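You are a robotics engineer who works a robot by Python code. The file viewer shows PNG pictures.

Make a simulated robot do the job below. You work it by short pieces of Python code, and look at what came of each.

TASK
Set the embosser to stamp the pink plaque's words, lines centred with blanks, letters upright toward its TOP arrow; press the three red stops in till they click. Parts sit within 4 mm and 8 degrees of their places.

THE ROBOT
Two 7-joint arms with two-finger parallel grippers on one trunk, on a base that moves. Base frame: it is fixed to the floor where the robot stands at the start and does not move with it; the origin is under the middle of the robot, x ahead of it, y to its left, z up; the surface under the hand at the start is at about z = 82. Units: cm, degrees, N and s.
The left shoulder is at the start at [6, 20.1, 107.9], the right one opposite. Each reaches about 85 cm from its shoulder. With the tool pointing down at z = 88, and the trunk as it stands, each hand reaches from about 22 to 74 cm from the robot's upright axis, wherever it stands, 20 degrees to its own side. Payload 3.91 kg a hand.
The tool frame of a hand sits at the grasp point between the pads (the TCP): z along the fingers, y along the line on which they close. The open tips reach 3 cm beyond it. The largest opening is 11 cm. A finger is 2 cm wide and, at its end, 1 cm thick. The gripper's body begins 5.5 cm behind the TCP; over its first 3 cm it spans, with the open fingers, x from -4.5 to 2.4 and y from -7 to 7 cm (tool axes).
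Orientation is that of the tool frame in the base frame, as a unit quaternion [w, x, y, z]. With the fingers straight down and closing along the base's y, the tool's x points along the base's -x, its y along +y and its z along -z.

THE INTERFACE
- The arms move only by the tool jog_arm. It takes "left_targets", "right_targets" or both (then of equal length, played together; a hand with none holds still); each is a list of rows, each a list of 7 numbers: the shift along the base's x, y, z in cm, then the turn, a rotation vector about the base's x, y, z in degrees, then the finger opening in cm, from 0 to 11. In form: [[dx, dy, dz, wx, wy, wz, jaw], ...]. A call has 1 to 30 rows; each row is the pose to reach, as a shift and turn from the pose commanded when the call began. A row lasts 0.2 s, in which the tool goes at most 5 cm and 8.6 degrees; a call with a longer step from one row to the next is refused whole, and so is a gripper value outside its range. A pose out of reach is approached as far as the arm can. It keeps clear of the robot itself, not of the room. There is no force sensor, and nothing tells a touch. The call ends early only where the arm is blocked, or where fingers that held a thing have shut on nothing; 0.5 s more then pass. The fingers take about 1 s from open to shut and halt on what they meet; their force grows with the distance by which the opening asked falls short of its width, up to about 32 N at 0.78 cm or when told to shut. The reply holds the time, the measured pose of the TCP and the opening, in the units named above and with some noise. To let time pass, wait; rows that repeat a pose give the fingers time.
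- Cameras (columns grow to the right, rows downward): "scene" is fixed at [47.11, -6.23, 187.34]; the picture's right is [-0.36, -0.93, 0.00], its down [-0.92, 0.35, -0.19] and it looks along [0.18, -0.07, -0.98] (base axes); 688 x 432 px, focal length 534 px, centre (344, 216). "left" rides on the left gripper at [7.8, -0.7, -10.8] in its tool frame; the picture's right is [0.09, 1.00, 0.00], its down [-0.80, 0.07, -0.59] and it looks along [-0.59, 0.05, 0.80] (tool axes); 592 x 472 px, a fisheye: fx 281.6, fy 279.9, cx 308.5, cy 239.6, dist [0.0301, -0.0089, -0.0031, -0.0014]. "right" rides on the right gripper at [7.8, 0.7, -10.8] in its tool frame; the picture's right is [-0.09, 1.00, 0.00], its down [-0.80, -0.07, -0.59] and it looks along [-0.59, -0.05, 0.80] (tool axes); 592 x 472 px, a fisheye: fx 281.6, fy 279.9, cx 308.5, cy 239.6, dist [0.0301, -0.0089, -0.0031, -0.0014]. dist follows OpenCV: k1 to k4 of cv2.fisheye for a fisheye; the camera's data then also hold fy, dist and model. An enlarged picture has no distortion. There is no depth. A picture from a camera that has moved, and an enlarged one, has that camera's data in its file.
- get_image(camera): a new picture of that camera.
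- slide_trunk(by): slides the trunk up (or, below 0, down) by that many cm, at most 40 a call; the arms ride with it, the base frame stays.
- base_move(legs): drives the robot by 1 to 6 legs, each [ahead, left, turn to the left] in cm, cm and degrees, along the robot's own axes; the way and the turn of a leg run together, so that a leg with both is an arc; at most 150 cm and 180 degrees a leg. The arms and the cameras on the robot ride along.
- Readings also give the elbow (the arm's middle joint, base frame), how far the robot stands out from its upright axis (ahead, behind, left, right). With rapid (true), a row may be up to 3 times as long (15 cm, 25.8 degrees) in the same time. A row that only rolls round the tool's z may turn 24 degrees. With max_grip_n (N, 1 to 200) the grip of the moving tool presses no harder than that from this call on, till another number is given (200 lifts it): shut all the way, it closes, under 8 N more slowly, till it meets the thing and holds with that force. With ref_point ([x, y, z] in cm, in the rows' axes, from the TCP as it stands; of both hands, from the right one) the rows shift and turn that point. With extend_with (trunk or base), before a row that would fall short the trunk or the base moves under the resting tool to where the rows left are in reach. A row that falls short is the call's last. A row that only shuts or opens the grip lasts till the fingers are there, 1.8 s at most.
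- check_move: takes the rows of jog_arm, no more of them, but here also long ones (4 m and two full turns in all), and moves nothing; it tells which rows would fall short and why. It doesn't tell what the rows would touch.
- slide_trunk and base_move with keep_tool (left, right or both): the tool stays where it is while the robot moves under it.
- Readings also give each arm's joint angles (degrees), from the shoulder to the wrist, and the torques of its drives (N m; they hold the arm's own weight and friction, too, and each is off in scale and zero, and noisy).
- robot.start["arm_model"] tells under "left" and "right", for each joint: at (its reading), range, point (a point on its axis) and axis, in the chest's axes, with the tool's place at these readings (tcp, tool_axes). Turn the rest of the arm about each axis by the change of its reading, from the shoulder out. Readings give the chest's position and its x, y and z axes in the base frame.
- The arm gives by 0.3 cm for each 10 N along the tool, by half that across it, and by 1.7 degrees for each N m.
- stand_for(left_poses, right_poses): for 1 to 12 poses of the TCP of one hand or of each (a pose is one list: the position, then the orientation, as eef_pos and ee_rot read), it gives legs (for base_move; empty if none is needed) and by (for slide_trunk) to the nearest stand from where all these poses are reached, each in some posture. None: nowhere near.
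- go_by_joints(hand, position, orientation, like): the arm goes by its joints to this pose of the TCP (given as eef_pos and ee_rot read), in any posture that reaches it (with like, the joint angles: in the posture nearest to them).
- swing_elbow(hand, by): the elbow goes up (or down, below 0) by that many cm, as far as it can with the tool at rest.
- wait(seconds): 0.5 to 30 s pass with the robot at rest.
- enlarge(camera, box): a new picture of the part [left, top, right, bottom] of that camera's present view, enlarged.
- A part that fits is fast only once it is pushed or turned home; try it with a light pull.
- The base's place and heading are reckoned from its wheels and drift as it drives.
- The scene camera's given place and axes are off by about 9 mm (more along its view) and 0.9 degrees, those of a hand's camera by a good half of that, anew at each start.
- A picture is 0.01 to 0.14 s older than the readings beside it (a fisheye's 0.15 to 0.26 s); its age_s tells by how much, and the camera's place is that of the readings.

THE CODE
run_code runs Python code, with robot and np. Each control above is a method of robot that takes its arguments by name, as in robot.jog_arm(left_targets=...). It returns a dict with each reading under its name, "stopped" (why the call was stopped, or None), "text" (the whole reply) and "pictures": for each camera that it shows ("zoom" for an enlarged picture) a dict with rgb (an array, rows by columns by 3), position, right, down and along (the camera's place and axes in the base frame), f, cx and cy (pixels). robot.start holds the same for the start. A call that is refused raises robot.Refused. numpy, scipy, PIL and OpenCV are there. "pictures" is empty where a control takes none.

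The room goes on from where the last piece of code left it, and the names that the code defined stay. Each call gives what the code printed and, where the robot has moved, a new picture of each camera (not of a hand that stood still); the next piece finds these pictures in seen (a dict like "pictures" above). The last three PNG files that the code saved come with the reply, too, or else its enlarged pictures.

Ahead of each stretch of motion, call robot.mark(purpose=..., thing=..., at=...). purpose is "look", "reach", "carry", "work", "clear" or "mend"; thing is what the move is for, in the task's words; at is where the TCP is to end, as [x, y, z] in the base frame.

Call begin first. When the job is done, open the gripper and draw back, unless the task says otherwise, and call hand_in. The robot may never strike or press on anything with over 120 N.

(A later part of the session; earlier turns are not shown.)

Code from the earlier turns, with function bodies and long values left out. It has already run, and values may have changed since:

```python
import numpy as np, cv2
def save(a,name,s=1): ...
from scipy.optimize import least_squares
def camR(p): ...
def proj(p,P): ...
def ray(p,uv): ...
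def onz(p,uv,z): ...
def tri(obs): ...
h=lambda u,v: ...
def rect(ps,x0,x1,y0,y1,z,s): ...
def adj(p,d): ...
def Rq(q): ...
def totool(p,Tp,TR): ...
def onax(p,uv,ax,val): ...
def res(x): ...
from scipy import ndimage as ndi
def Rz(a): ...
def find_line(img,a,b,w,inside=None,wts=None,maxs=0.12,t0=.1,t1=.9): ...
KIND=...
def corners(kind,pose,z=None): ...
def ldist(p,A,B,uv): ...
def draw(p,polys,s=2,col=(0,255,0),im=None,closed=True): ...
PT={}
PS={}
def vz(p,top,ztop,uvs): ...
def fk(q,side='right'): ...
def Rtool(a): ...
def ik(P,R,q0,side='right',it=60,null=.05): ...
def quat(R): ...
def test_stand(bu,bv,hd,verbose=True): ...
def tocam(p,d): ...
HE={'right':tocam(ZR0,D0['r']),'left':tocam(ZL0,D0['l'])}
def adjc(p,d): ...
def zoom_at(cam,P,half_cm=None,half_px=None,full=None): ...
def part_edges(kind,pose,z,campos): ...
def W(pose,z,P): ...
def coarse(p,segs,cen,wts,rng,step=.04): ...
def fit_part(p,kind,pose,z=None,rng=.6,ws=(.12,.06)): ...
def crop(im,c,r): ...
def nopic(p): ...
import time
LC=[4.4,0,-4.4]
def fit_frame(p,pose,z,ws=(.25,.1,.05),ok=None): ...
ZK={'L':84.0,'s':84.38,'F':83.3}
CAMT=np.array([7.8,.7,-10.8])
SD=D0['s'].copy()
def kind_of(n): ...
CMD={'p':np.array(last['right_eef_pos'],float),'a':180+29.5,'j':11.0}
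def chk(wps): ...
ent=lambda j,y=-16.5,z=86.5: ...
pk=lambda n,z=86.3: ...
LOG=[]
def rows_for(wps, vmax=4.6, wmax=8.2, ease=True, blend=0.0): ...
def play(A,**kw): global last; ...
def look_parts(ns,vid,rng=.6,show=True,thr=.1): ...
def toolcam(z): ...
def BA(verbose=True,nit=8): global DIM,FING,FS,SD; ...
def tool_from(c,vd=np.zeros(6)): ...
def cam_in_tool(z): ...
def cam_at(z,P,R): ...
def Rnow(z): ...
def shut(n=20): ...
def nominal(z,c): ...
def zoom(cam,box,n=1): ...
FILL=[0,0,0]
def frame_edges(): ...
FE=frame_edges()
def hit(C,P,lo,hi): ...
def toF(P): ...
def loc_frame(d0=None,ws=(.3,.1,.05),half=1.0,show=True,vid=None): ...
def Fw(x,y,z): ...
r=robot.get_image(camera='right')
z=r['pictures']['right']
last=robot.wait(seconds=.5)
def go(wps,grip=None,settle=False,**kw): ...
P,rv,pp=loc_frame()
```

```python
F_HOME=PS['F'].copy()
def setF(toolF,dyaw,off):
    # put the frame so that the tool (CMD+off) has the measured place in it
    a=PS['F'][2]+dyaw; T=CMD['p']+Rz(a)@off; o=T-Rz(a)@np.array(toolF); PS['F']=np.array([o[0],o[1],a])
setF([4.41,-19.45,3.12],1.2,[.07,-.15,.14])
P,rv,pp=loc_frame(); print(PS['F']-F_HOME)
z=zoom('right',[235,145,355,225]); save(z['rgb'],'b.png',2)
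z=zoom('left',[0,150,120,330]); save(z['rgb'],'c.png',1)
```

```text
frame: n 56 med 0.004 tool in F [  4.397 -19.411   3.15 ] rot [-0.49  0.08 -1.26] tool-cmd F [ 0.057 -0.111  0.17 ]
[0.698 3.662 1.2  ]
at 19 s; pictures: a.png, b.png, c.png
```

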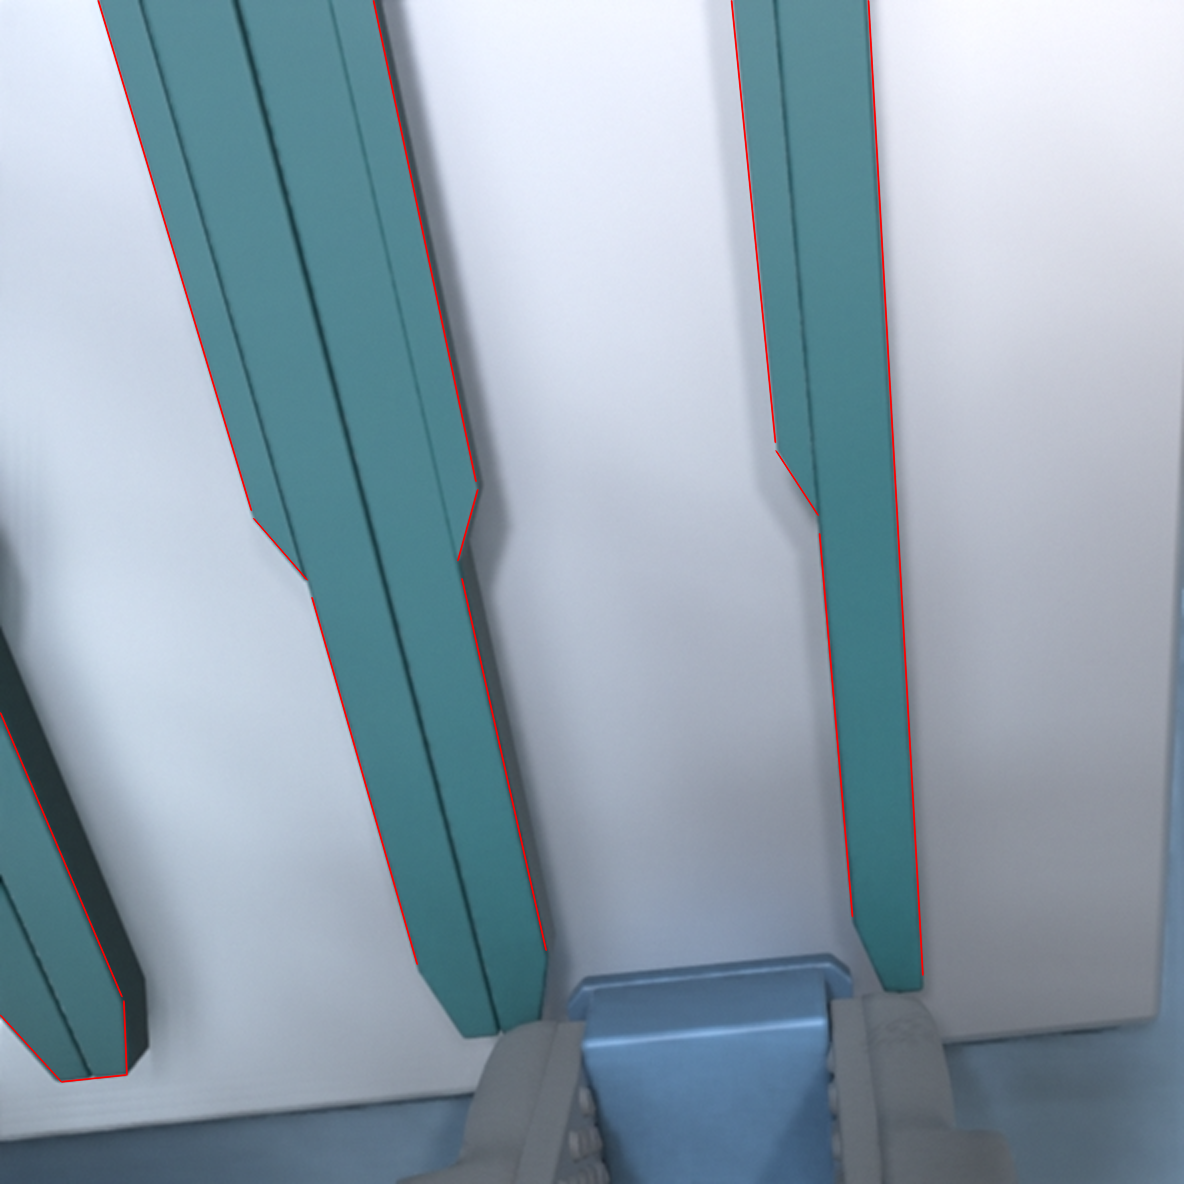

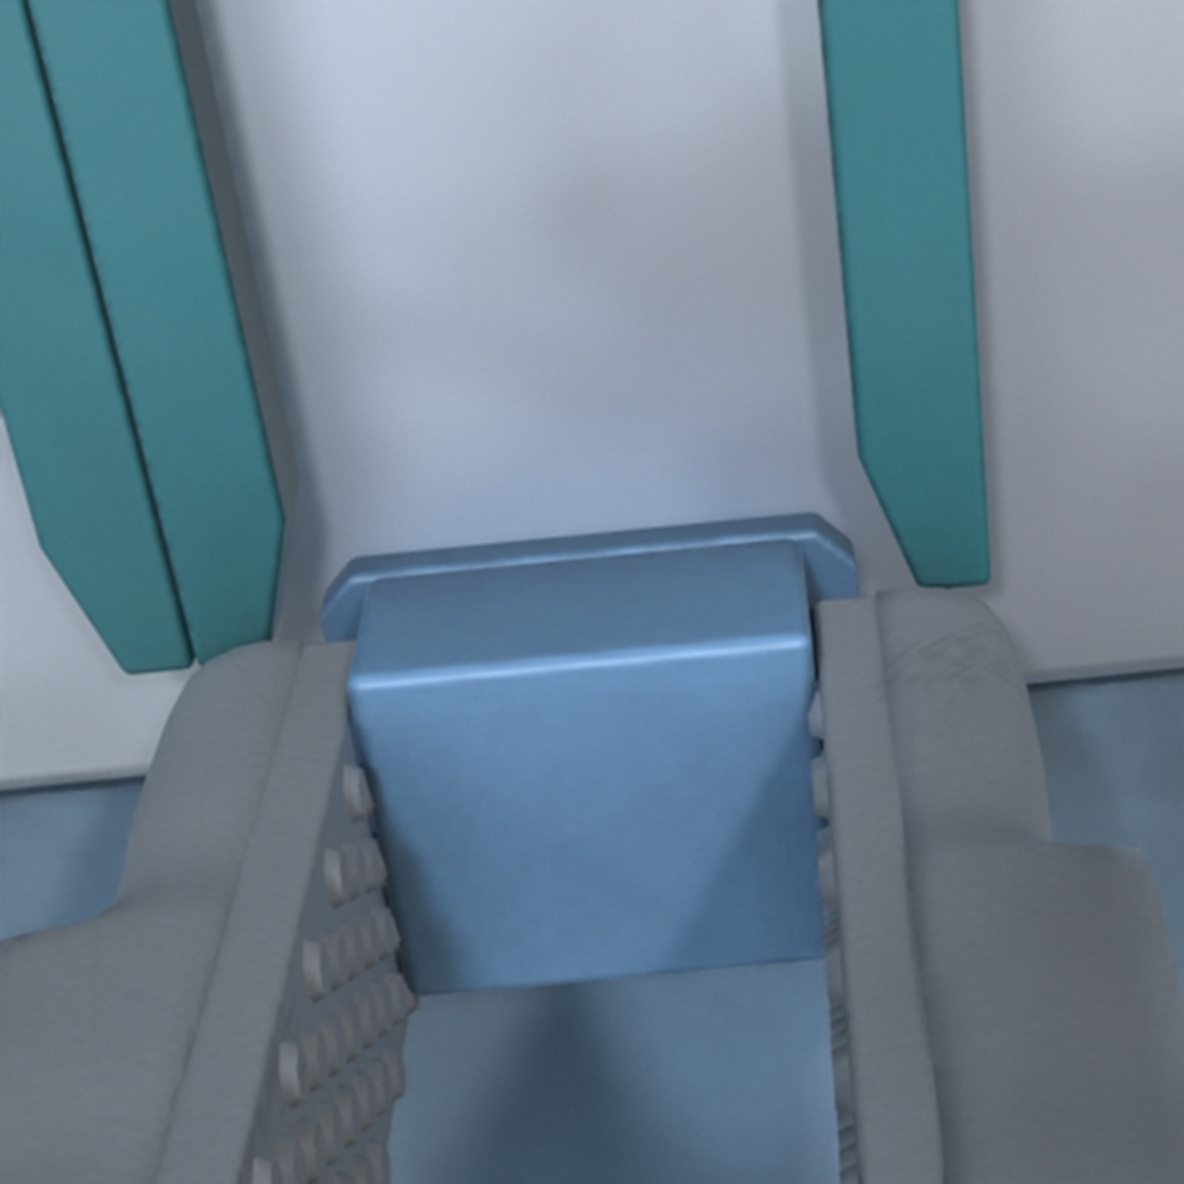

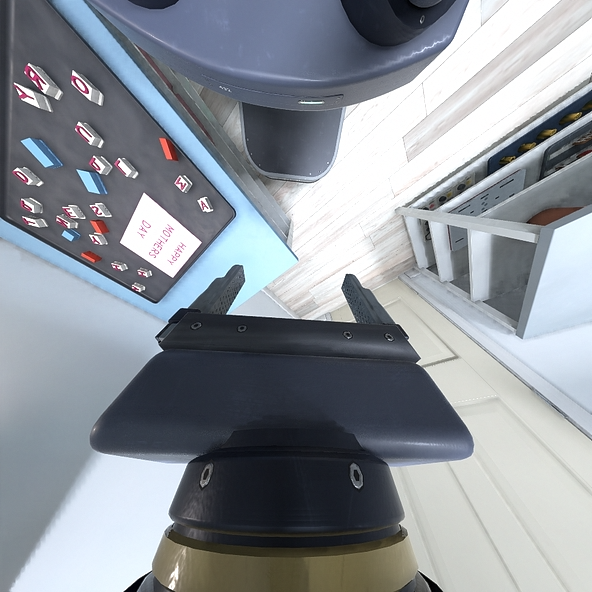

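```python
OFF=np.array([.07,-.08,.10])
def Fc(x,y,z): return Fw(*(np.array([x,y,z])-OFF))
aa=PS['F'][2]+90+.05
robot.mark(purpose='mend',thing='small blank, gripped too deep',at=[float(v) for v in Fc(4.4,-18.3,3.5)])
go([(Fc(4.41,-19.6,3.62),aa,0),(Fc(4.41,-19.3,3.62),aa,0),(Fc(4.41,-18.3,3.62),aa,0)],vmax=.6,settle=True)
P,rv,pp=loc_frame(); print(last['right_joint torques'])
```

```text
t 20.7 cmd [ 56.2  -37.46  86.71] 74.1 err [-0.24 -0.13  0.13] [ 0.2  0.1 -0.3] gap 2.32 q [ 80  31 -22  86  18  46  28]
frame: n 58 med 0.004 tool in F [  4.427 -18.381   3.622] rot [-0.1   0.14 -0.2 ] tool-cmd F [ 0.087 -0.161  0.102]
[-0.15, -16.38, -1.68, -4.28, -0.04, -0.03, 0.04]
at 21 s; pictures: scene, right, a.png
```

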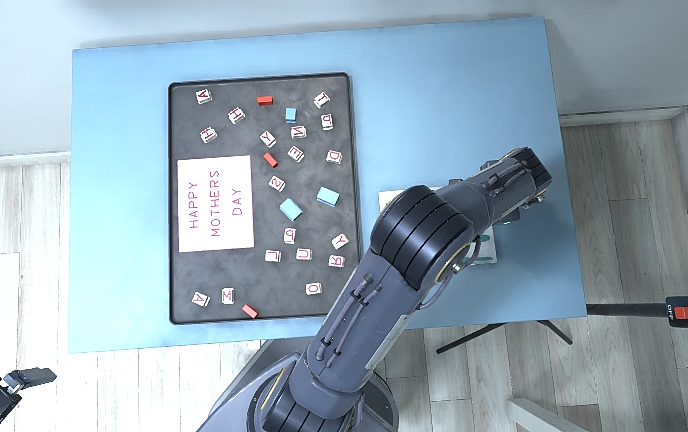

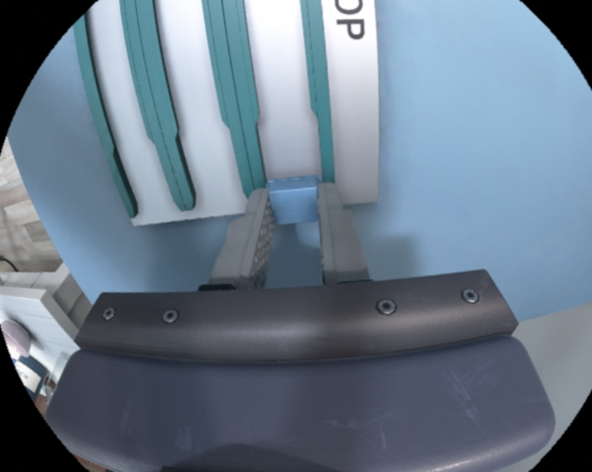

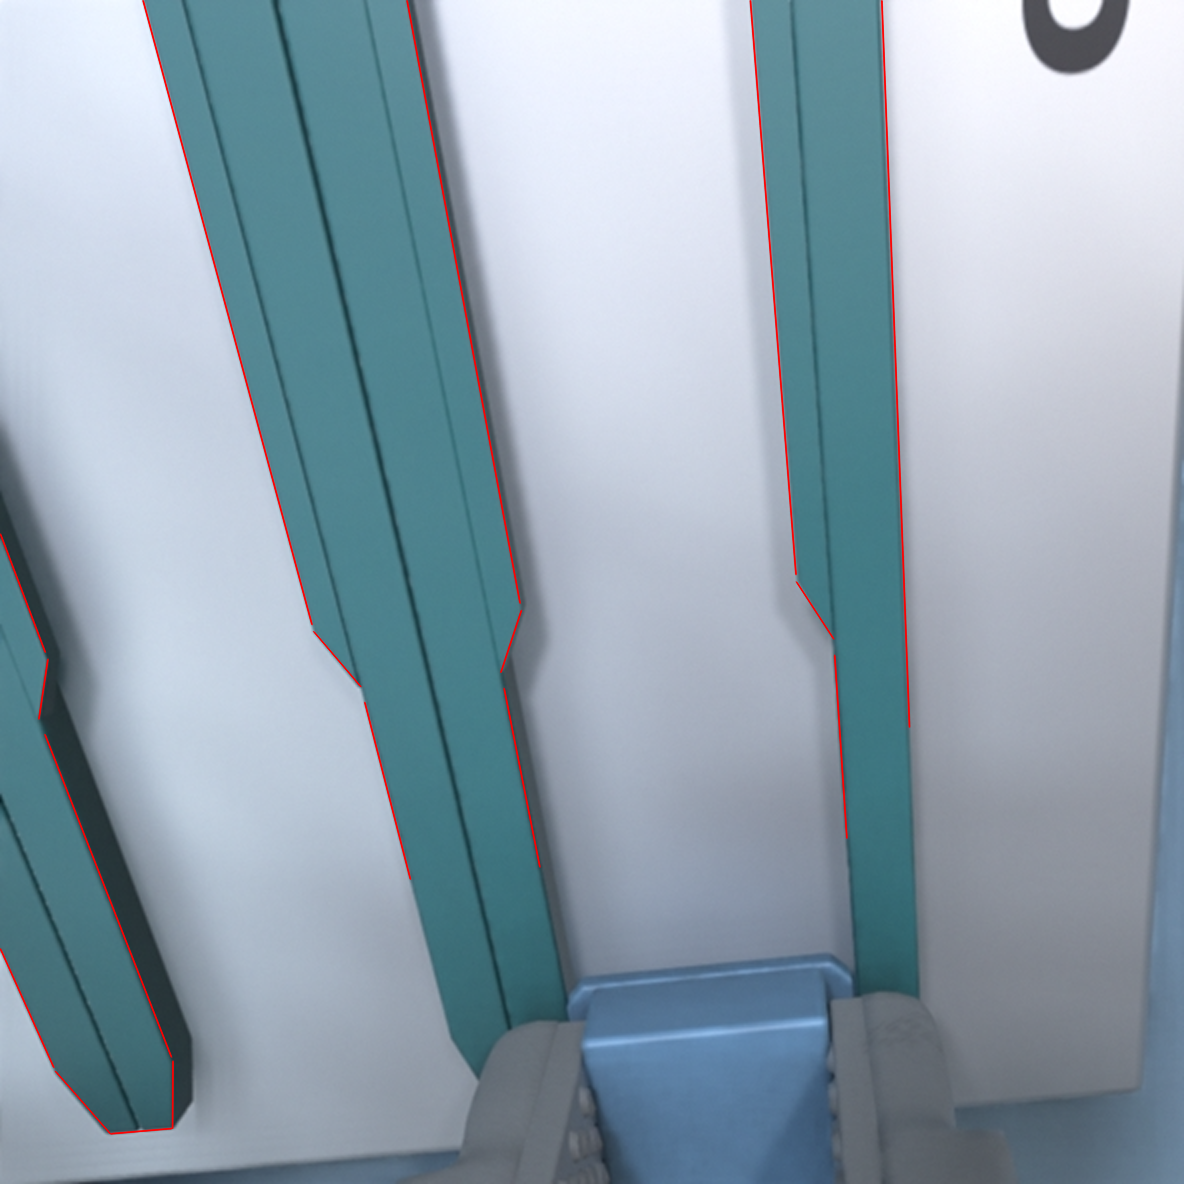

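```python
aa+=.15
go([(Fc(4.39,-17.2,3.55),aa,0),(Fc(4.39,-17.2,3.03),aa,0)],vmax=.6,settle=True)
P,rv,pp=loc_frame(); print(last['right_joint torques'])
```

```text
t 22.1 cmd [ 56.48 -36.4   86.12] 74.2 err [-0.16 -0.19  0.33] [ 0.1 -0.1 -0. ] gap 2.32 q [ 79  31 -21  88  18  44  29]
frame: n 57 med 0.004 tool in F [  4.414 -17.242   3.183] rot [-0.02  0.06  0.27] tool-cmd F [ 0.094 -0.122  0.253]
[0.19, -13.47, -1.1, -3.63, 0.02, -0.02, 0.06]
at 22 s; pictures: scene, right, a.png
```

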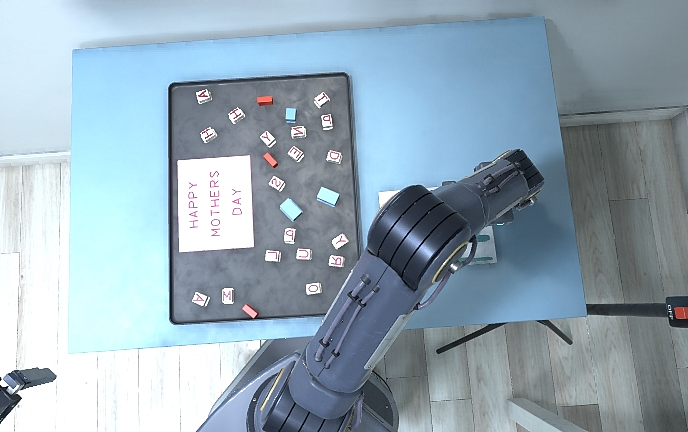

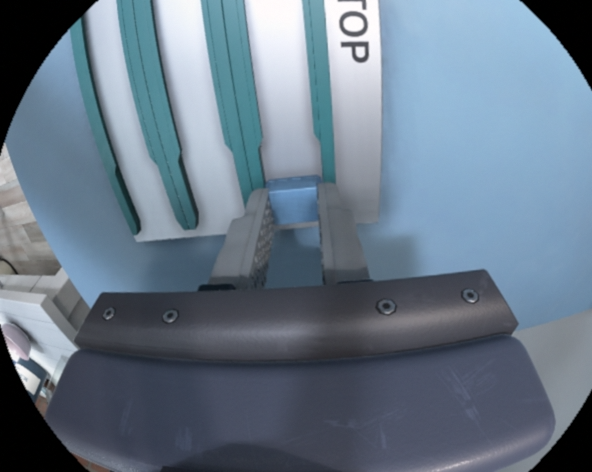

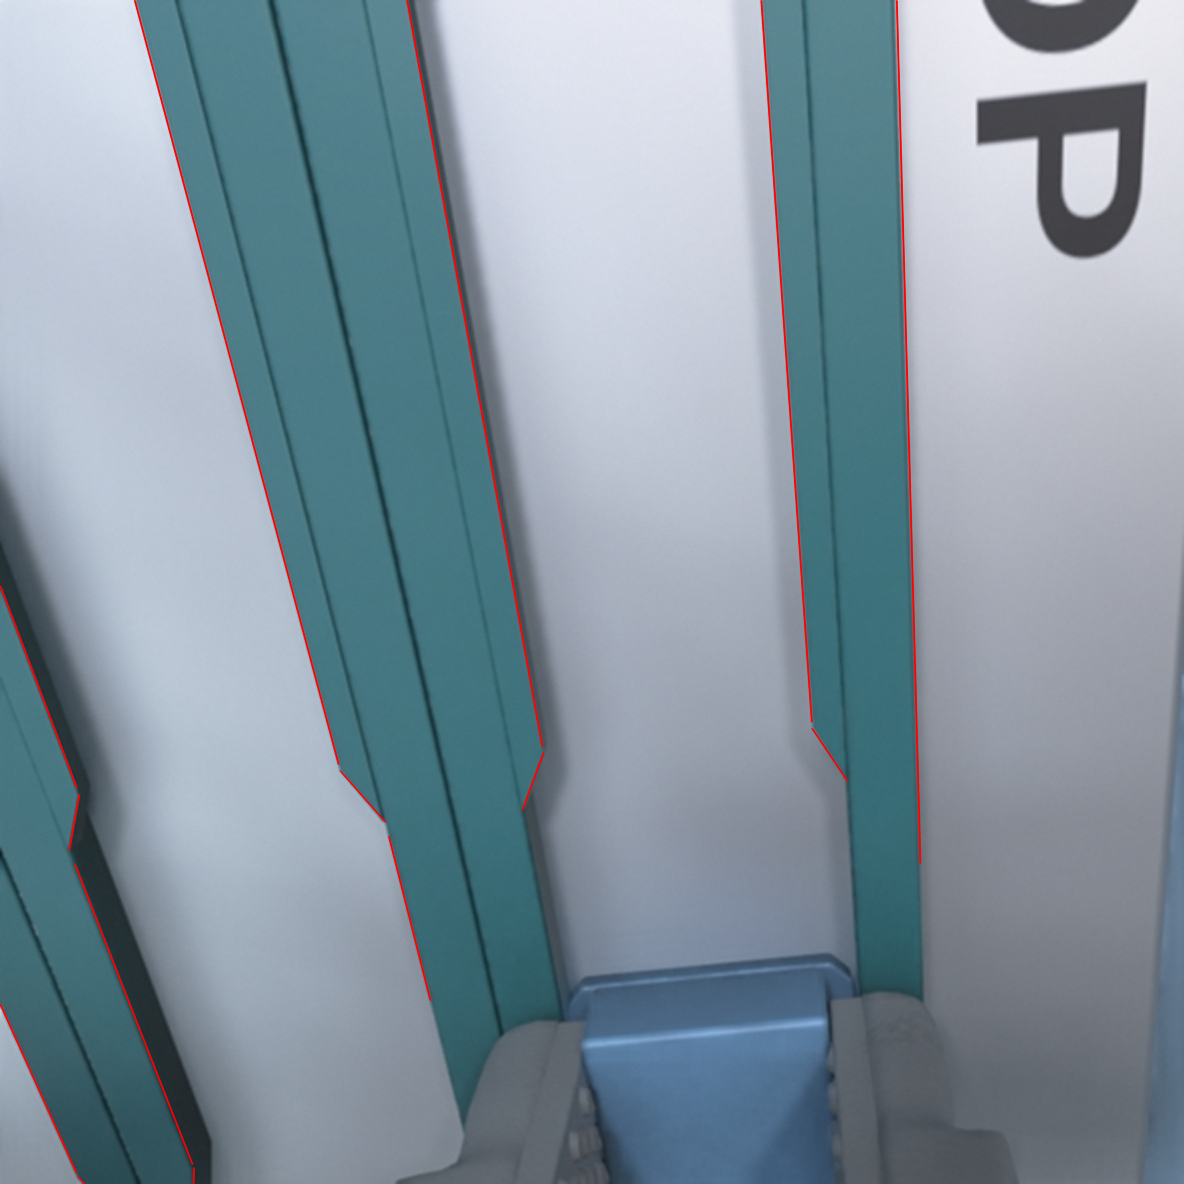

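```python
def jaw(j): return play([np.r_[CMD['p'],CMD['a'],j]])
jaw(3.1)
P,rv,pp=loc_frame(); print(last['right_joint torques'])
```

```text
t 23.1 cmd [ 56.48 -36.4   86.12] 74.2 err [-0.13 -0.23  0.33] [ 0.  0. -0.] gap 3.08 q [ 79  31 -22  88  18  44  29]
frame: n 57 med 0.004 tool in F [  4.452 -17.266   3.182] rot [-0.09  0.08  0.26] tool-cmd F [ 0.132 -0.146  0.252]
[0.56, -13.49, -1.44, -2.47, -0.15, 0.09, -0.03]
at 23 s; pictures: scene, right, a.png
```

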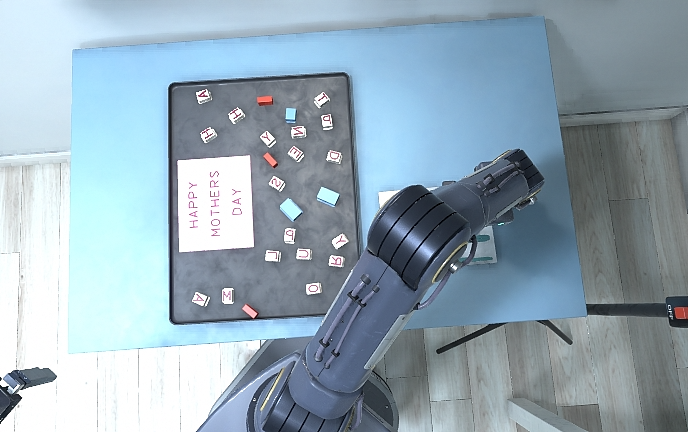

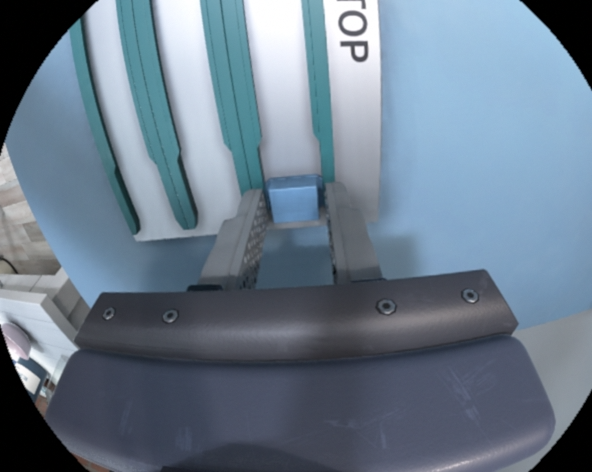

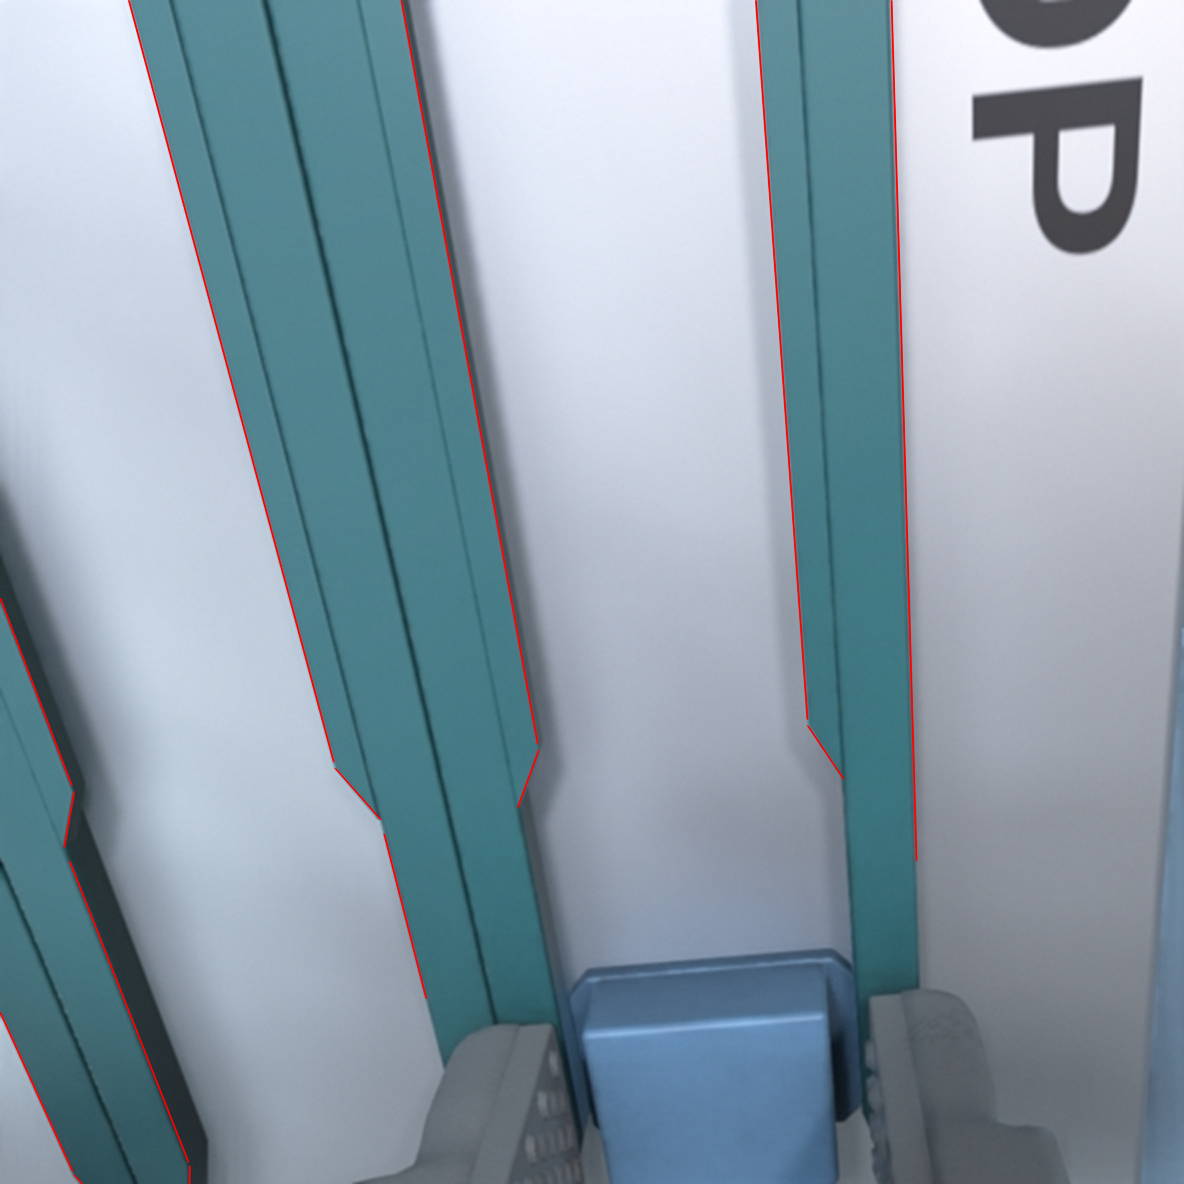

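```python
OFF=np.array([.09,-.12,.10]); aa=PS['F'][2]+90.05; ZG=3.42
go([(Fc(4.4,-17.27,ZG),aa,3.1)]); shut()
P,rv,pp=loc_frame(show=False)
robot.mark(purpose='carry',thing='small blank along the top line',at=[float(v) for v in Fc(4.4,-1.2,ZG)])
go([(Fc(4.4,-16.8,ZG-.1),aa,0),(Fc(4.4,-14.3,ZG-.1),aa,0)],vmax=1.5,settle=True)
P,rv,pp=loc_frame(); print(last['right_joint torques'])
```

```text
t 23.8 cmd [ 56.46 -36.42  86.51] 74.1 err [-0.32 -0.21  0.21] [ 0.2 -0.   0.1] gap 3.08 q [ 79  30 -22  88  18  45  29]
t 24.8 cmd [ 56.46 -36.42  86.51] 74.1 err [-0.31 -0.22  0.21] [-0.  -0.2 -0.3] gap 2.33 q [ 79  30 -22  88  19  45  29]
frame: n 60 med 0.003 tool in F [  4.404 -17.325   3.475] rot [-0.03  0.26 -0.14] tool-cmd F [ 0.094 -0.175  0.155]
t 26.0 cmd [ 57.28 -33.57  86.41] 74.1 err [-0.23 -0.18  0.39] [-0.2 -0.1 -0.2] gap 2.33 q [ 75  28 -22  93  17  41  32]
frame: n 52 med 0.003 tool in F [  4.384 -14.354   3.423] rot [-0.13  0.01 -0.05] tool-cmd F [ 0.074 -0.174  0.203]
[-1.56, -12.78, -0.52, -3.28, 0.18, 0.21, 0.04]
at 26 s; pictures: scene, right, a.png
```

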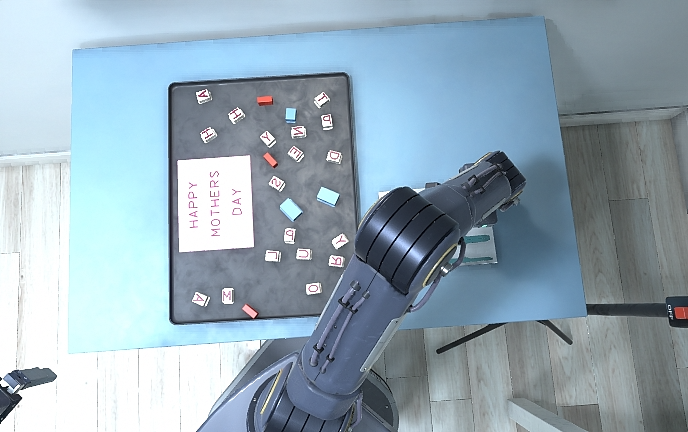

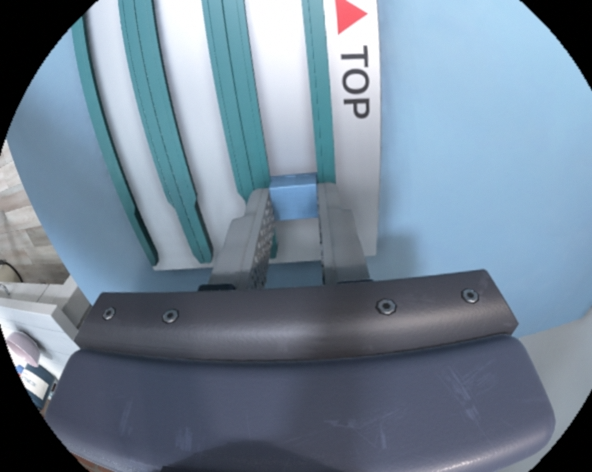

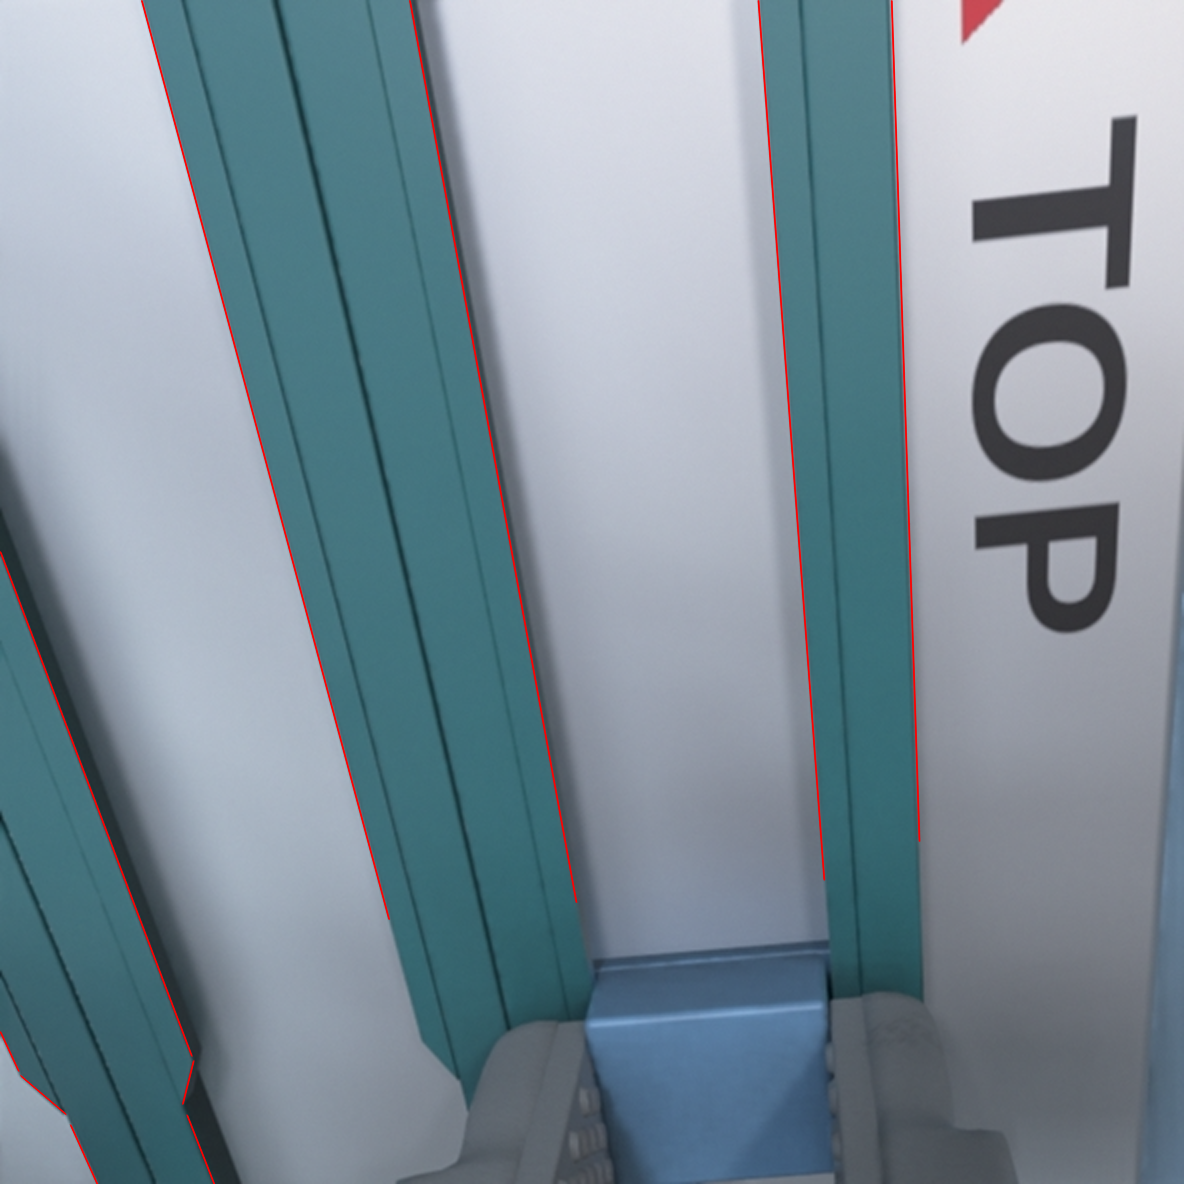

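```python
def held(kind,ztop,x0=.2,show=False):
    # place of the held block in the hand, from its front and back top edges and its front foot edge
    z=zoom('right',[235,130,355,250]); t=cam_in_tool(z); a,b=KIND[kind][:2]; H=1.5 if kind!='s' else 1.9
    E=[np.array([[b,-a*.8,0],[b,a*.8,0]]),np.array([[-b,-a*.8,0],[-b,a*.8,0]]),np.array([[b+.01,-a*.8,H],[b+.01,a*.8,H]])]
    G=np.linalg.norm(ndi.gaussian_filter(t['rgb'].astype(np.float32),(1.2,1.2,0),order=(1,0,0)),axis=2)
    xs=np.arange(x0-.35,x0+.35,.01); sc=[]
    for e in E:
        Pn=e[0]+np.outer(np.linspace(0,1,30),e[1]-e[0]); r=[]
        for x in xs: uv=proj(t,Pn+[x,0,ztop]); r.append(np.sqrt(ndi.map_coordinates(G,[uv[:,1],uv[:,0]],order=1)).mean())
        sc.append(np.array(r)/max(r))
    tot=ndi.gaussian_filter1d(np.sum(sc,0),3); x=xs[tot.argmax()]
    each=[round(xs[(r*(np.abs(xs-x)<.09)).argmax()],2) for r in sc]
    print('held x',round(x,2),each)
    if show: save(draw(t,[e+[x,0,ztop] for e in E],col=(255,0,0)),'b.png')
    return x
hx=held('b',2.55,show=True)
go([(Fc(4.41,-13,ZG-.13),aa,0),(Fc(4.41,-1.0-hx+.05,ZG-.13),aa,0)],vmax=2.5,settle=True)
print(last['right_joint torques'])
P,rv,pp=loc_frame()
```

```text
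held x 0.17 [np.float64(0.19), np.float64(0.16), np.float64(0.18)]
t 28.0 cmd [ 60.91 -20.9   86.38] 74.1 err [-0.35 -0.05  0.19] [-0.3 -0.  -0.2] gap 2.33 q [ 53  21 -27 112  10  30  51]
[-2.05, -11.07, 0.91, -2.86, 0.37, 0.39, 0.02]
frame: n 9 med 0.002 tool in F [ 4.441 -1.16   3.299] rot [-0.1  -0.01 -0.15] tool-cmd F [ 0.121 -0.16   0.109]
at 28 s; pictures: scene, right, b.png, a.png
```

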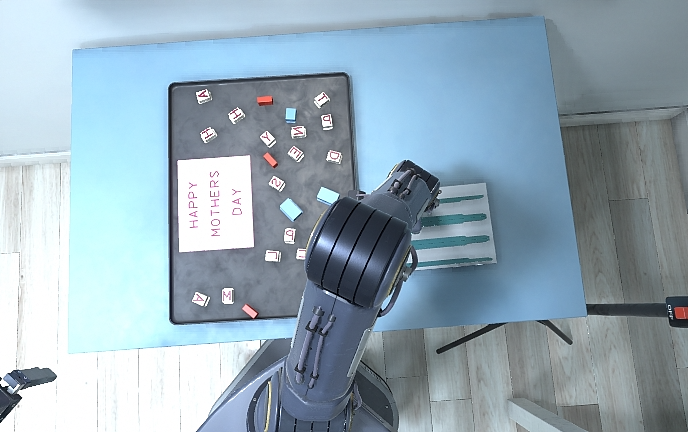

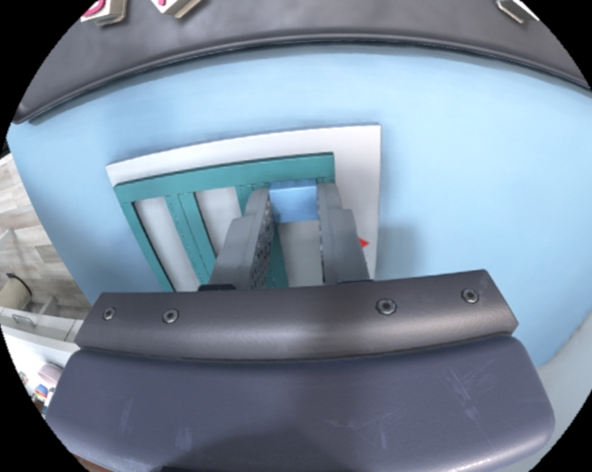

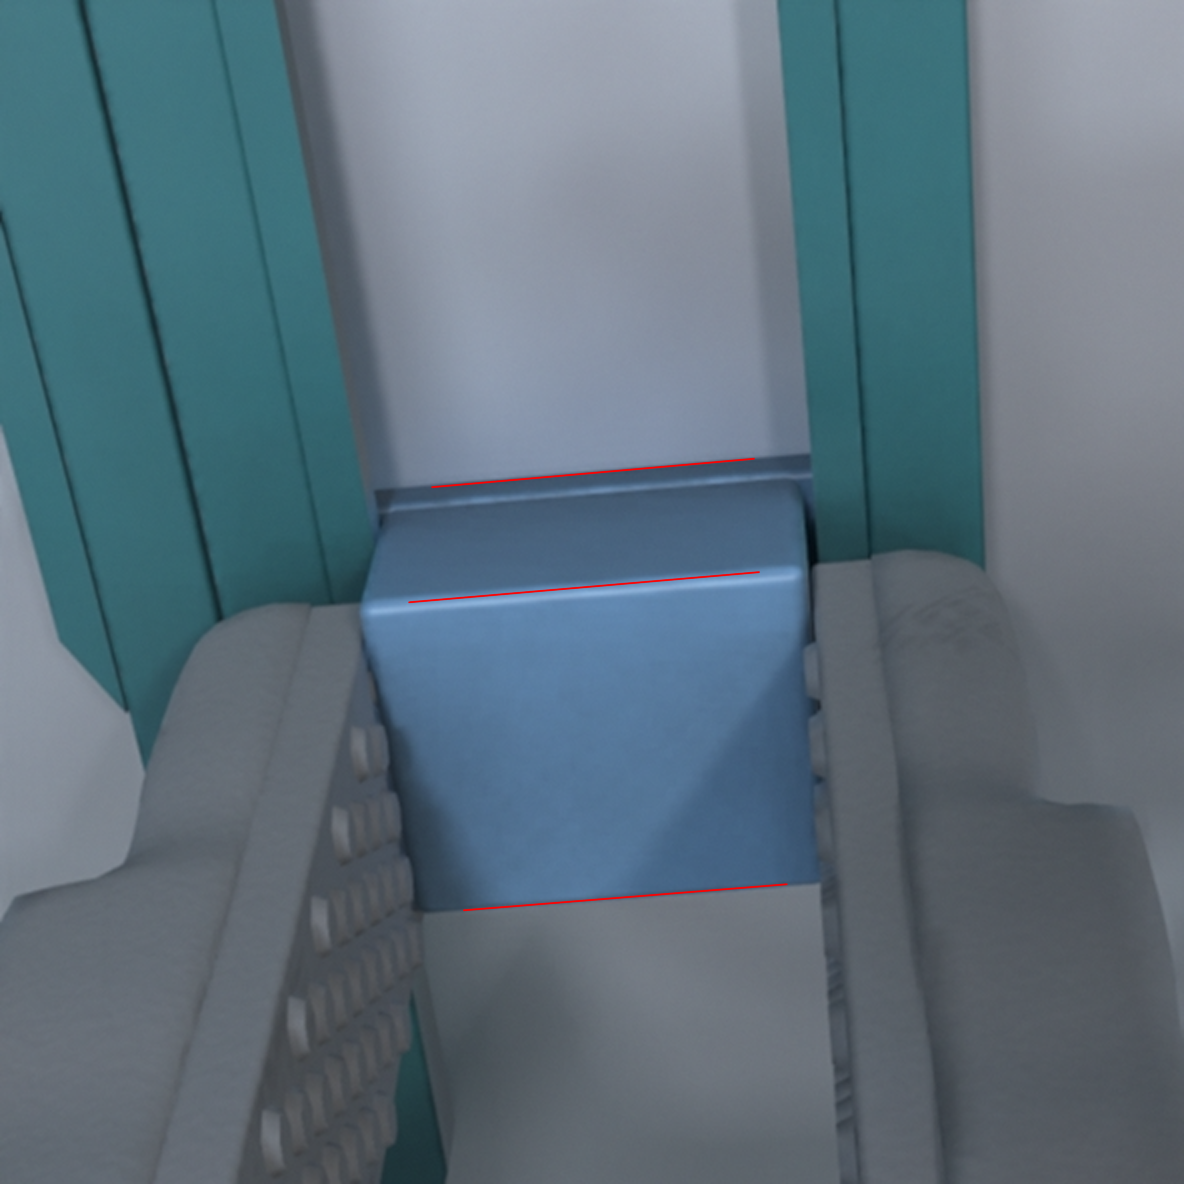

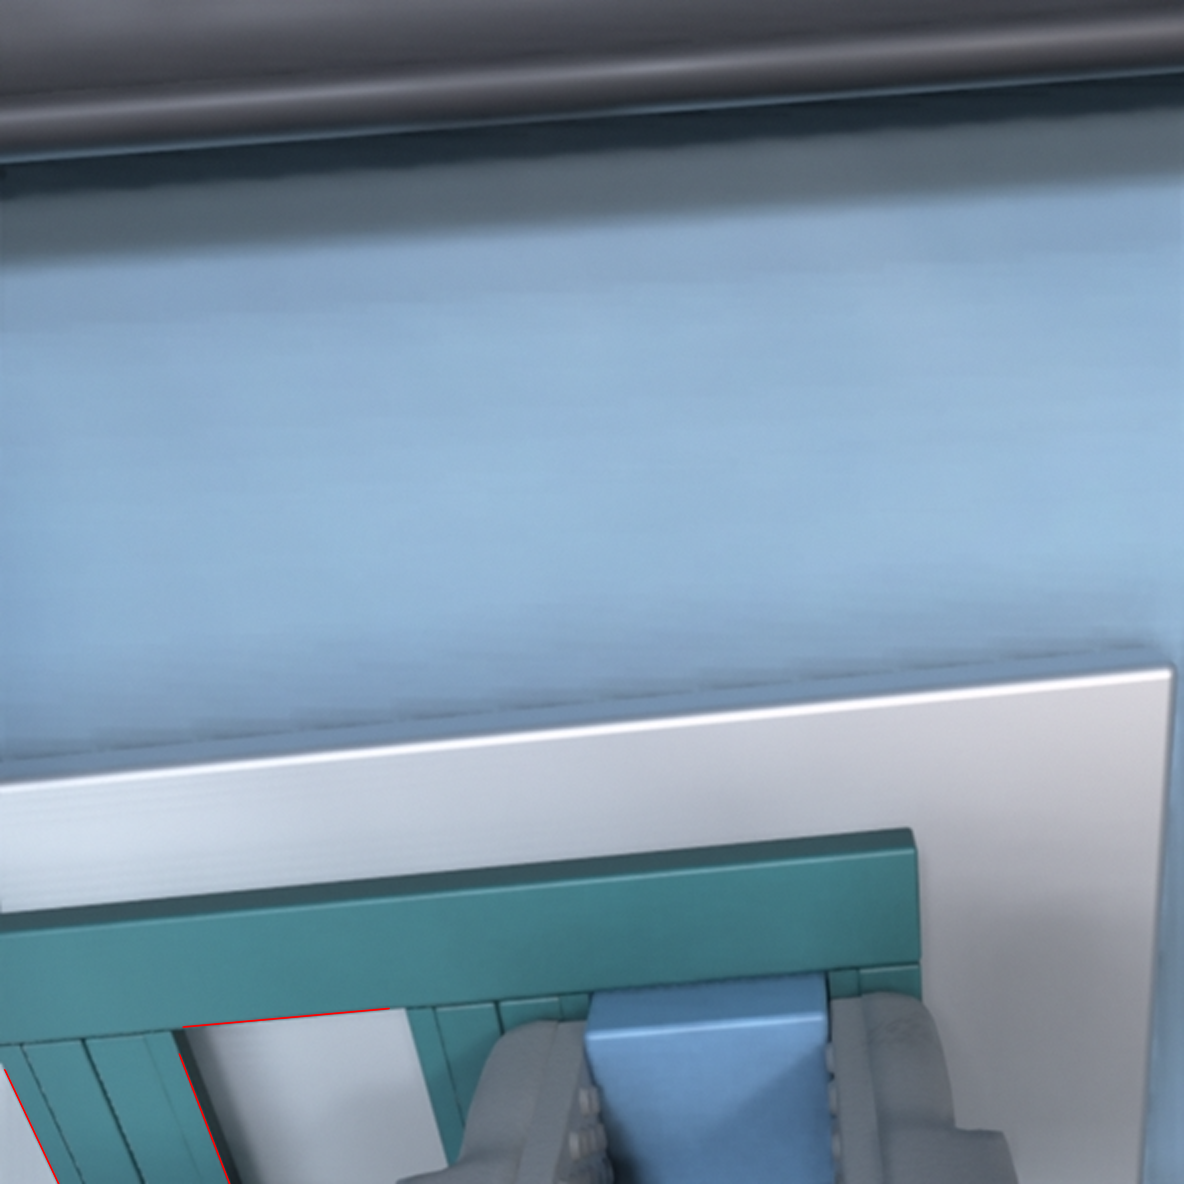

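```python
held('b',2.5)
jaw(3.3); FILL[0]=2
robot.mark(purpose='mend',thing='embosser, back to its place',at=[float(v) for v in Fc(.7,-1.6,2.8)])
go([(Fc(4.4,.6,4.6),aa,4.5),(Fc(2.5,2.8,4.8),aa,7),(Fc(.8,2.9,4.0),aa,7),(Fc(.8,2.9,2.8),aa,7)],vmax=2.5,blend=.6)
F1=PS['F'].copy(); PS['F']=F_HOME.copy(); tgt=Fc(.8,2.15,2.8); aa=PS['F'][2]+90.05
go([(tgt,aa,7)],vmax=1.2)
def pick_az(n):
    a=PS[n][2]+90
    return a
def hover(n,a):
    k=PT[n][0]; back={'L':.2,'b':.2,'B':.2,'s':0}[k]
    return np.r_[PS[n][:2],KIND[k][2]+2.52+4.2]-Rz(a)@[back,0,0]-[.08,.12,0]
robot.mark(purpose='reach',thing='letter Y',at=[float(v) for v in hover('Y1',112)-[0,0,4.2]])
a=PS['Y1'][2]+90
go([(Fc(.8,3.0,7.0),aa+3,5),(hover('Y1',a),a,4.2)],blend=2.0,settle=True)
```

```text
held x 0.06 [np.float64(0.09), np.float64(0.04), np.float64(-0.02)]
t 28.8 cmd [ 60.91 -20.9   86.38] 74.1 err [-0.23 -0.17  0.12] [-0.1  0.2 -0.2] gap 3.33 q [ 53  21 -27 112  10  30  51]
t 30.4 cmd [ 58.55 -16.04  85.89] 74.1 err [-0.25  0.    0.08] [ 0.3  0.1 -0.2] gap 6.97 q [ 48  18 -28 122   8  23  55]
t 31.9 cmd [ 57.68 -20.45  85.89] 72.9 err [-0.25  0.01 -0.03] [0.3 0.1 0.3] gap 6.97 q [ 57  19 -26 117  12  26  46]
t 35.1 cmd [84.98 -2.13 90.36] 112.0 err [-0.3  -0.12 -0.09] [-0.1  0.2 -0.1] gap 4.17 q [ 25  37 -17  80  -8  52  64]
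at 35 s; pictures: scene, right, 199_zoom.png
```

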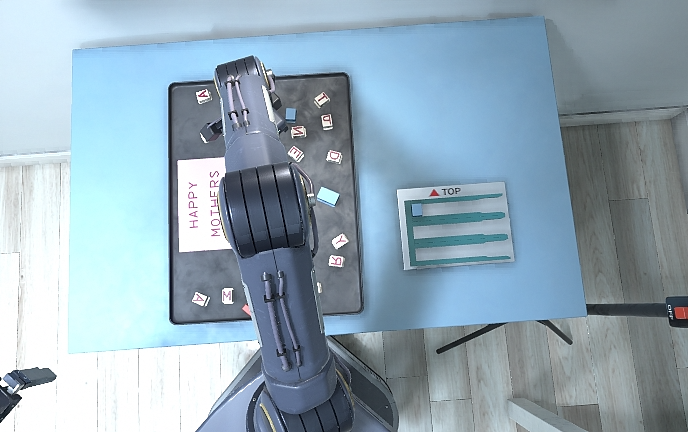

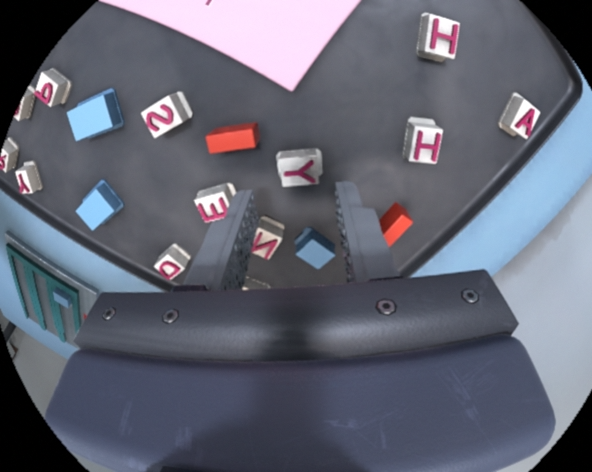

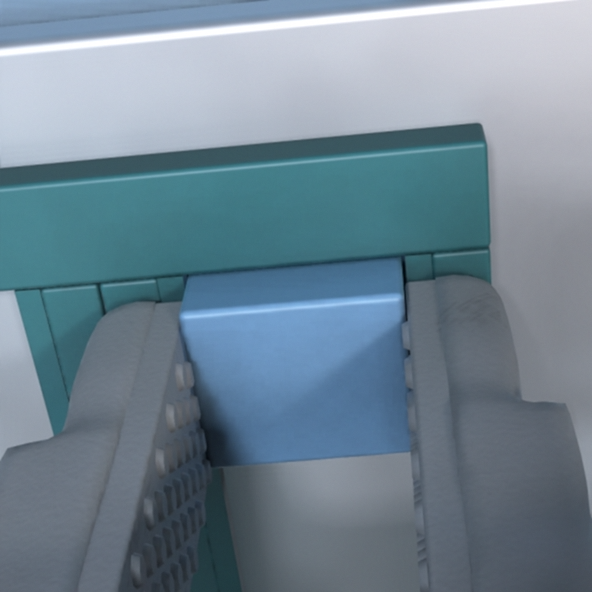

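```python
def frame_scene():
    z=zoom('scene',[390,178,520,274]); p=adj(z,SD); C=toF(p['position'])[0]
    boxes=[((c-1.4,-L-.15,-.1),(c+1.4,.15,1.5)) for c,L in zip(LC,FILL) if L>0]
    ok=lambda e: not any(hit(C,e[0]+np.outer([.1,.5,.9],e[1]-e[0]),*b) for b in boxes)
    global FE
    FE0=FE; FE=FE0+[np.array([[0,1.2,0],[s*6.5,1.2,0],[s*3,.6,0.]]) for s in (1,-1)]
    try: pose,obs,er=fit_frame(p,PS['F'],ZK['F'],ws=(.45,.2,.08),ok=ok)
    finally: FE=FE0
    print('scene frame',pose-PS['F'],'from home',pose-F_HOME,len(obs),np.median(er).round(3))
    if len(obs)>25 and np.median(er)<.02: PS['F']=pose
GONE={'b2'}
def loc_parts(n,show=True):
    full=nominal(robot.get_image(camera='right')['pictures']['right'],CMD); pf=adjc(full,HE['right']); cand=[]
    Rt=Rtool(CMD['a']); Ct=Rt.T@(pf['position']-CMD['p']); g=CMD['j']/2
    for m in PT:
        if m in GONE or m==n: continue
        C=corners(PT[m][0],PS[m]); uv=proj(pf,C); Q=(C-CMD['p'])@Rt
        if uv[:,1].min()<25 or uv[:,1].max()>262 or np.abs(uv[:,0]-308).max()>215: continue
        if hit(Ct,Q,(-1.2,g-.3,-6),(1.2,g+1.6,3.2)) or hit(Ct,Q,(-1.2,-g-1.6,-6),(1.2,-g+.3,3.2)): continue
        cand.append((np.linalg.norm(PS[m][:2]-PS[n][:2]),m))
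    ms=[n]+[m for _,m in sorted(cand)[:5]]; O=[]; ims=[]
    for m in ms:
        k=PT[m][0]; z=zoom_at('right',corners(k,PS[m]),full=full); p=adjc(z,HE['right'])
        pose,obs,e=fit_part(p,k,PS[m],rng=.45)
        if m==n: zn,pn=z,p
        sc=p['f']/np.linalg.norm(corners(k,pose).mean(0)-p['position'])
        if e<.12: O+=[(p,W(PS[m],KIND[k][2],s),u,sc) for s,u in obs]
    f=lambda x:np.concatenate([ldist(adj(p,x),*S,u)/sc/.02 for p,S,u,sc in O]+[x/[.5,.5,.15,.15,.15,.3]])
    s=least_squares(f,np.zeros(6),loss='soft_l1'); d=s.x; sd=np.sqrt(np.diag(np.linalg.inv(s.jac.T@s.jac)))
    P,R=tool_from(zn,d); p=adj(pn,d); k=PT[n][0]; pose,obs,e=fit_part(p,k,PS[n],rng=.2)
    print('parts',ms,len(O),'med',(np.median(np.abs(s.fun))*.02).round(3),'tool-cmd',P-CMD['p'],'sdz',sd[2].round(3),n,pose-PS[n],round(e,3))
    if show: save(draw(p,[corners(k,pose)]),'a.png')
    assert np.linalg.norm((pose-PS[n])[:2])<.25 and np.abs(P-CMD['p']).max()<.5
    return P,pose
ZT=2.58
def pick(n,back=.2,zt=None,force=25):
    P,pose=loc_parts(n); k=PT[n][0]
    tgt=np.r_[pose[:2],KIND[k][2]+(zt or ZT)]-Rz(CMD['a'])@[back,0,0]
    A=rows_for([(CMD['p']+tgt-P,CMD['a'],CMD['j'])],vmax=3.2); e=A[-1].copy(); e[4]=0
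    play(np.vstack([A,e]),max_grip_n=force); GONE.add(n)
    assert abs(last['right_finger_gap']-2*KIND[k][0])<.2
frame_scene(); pick('Y1'); hx=held('L',ZT,show=True)
```

```text
scene frame [-0.206  0.182  0.233] from home [-0.206  0.182  0.233] 82 0.007
parts ['Y1', 's2', 'H2', 'S'] 16 med 0.004 tool-cmd [-0.002 -0.014 -0.17 ] sdz 0.016 Y1 [ 0.    -0.006 -0.08 ] 0.006
t 37.5 cmd [85.06 -2.01 86.39] 112.0 err [-0.33 -0.16  0.03] [ 0.1 -0.1 -0.1] gap 2.26 q [ 27  41 -16  80  -7  47  64]
held x 0.29 [np.float64(0.3), np.float64(0.29), np.float64(0.28)]
at 37 s; pictures: scene, right, a.png, b.png
```

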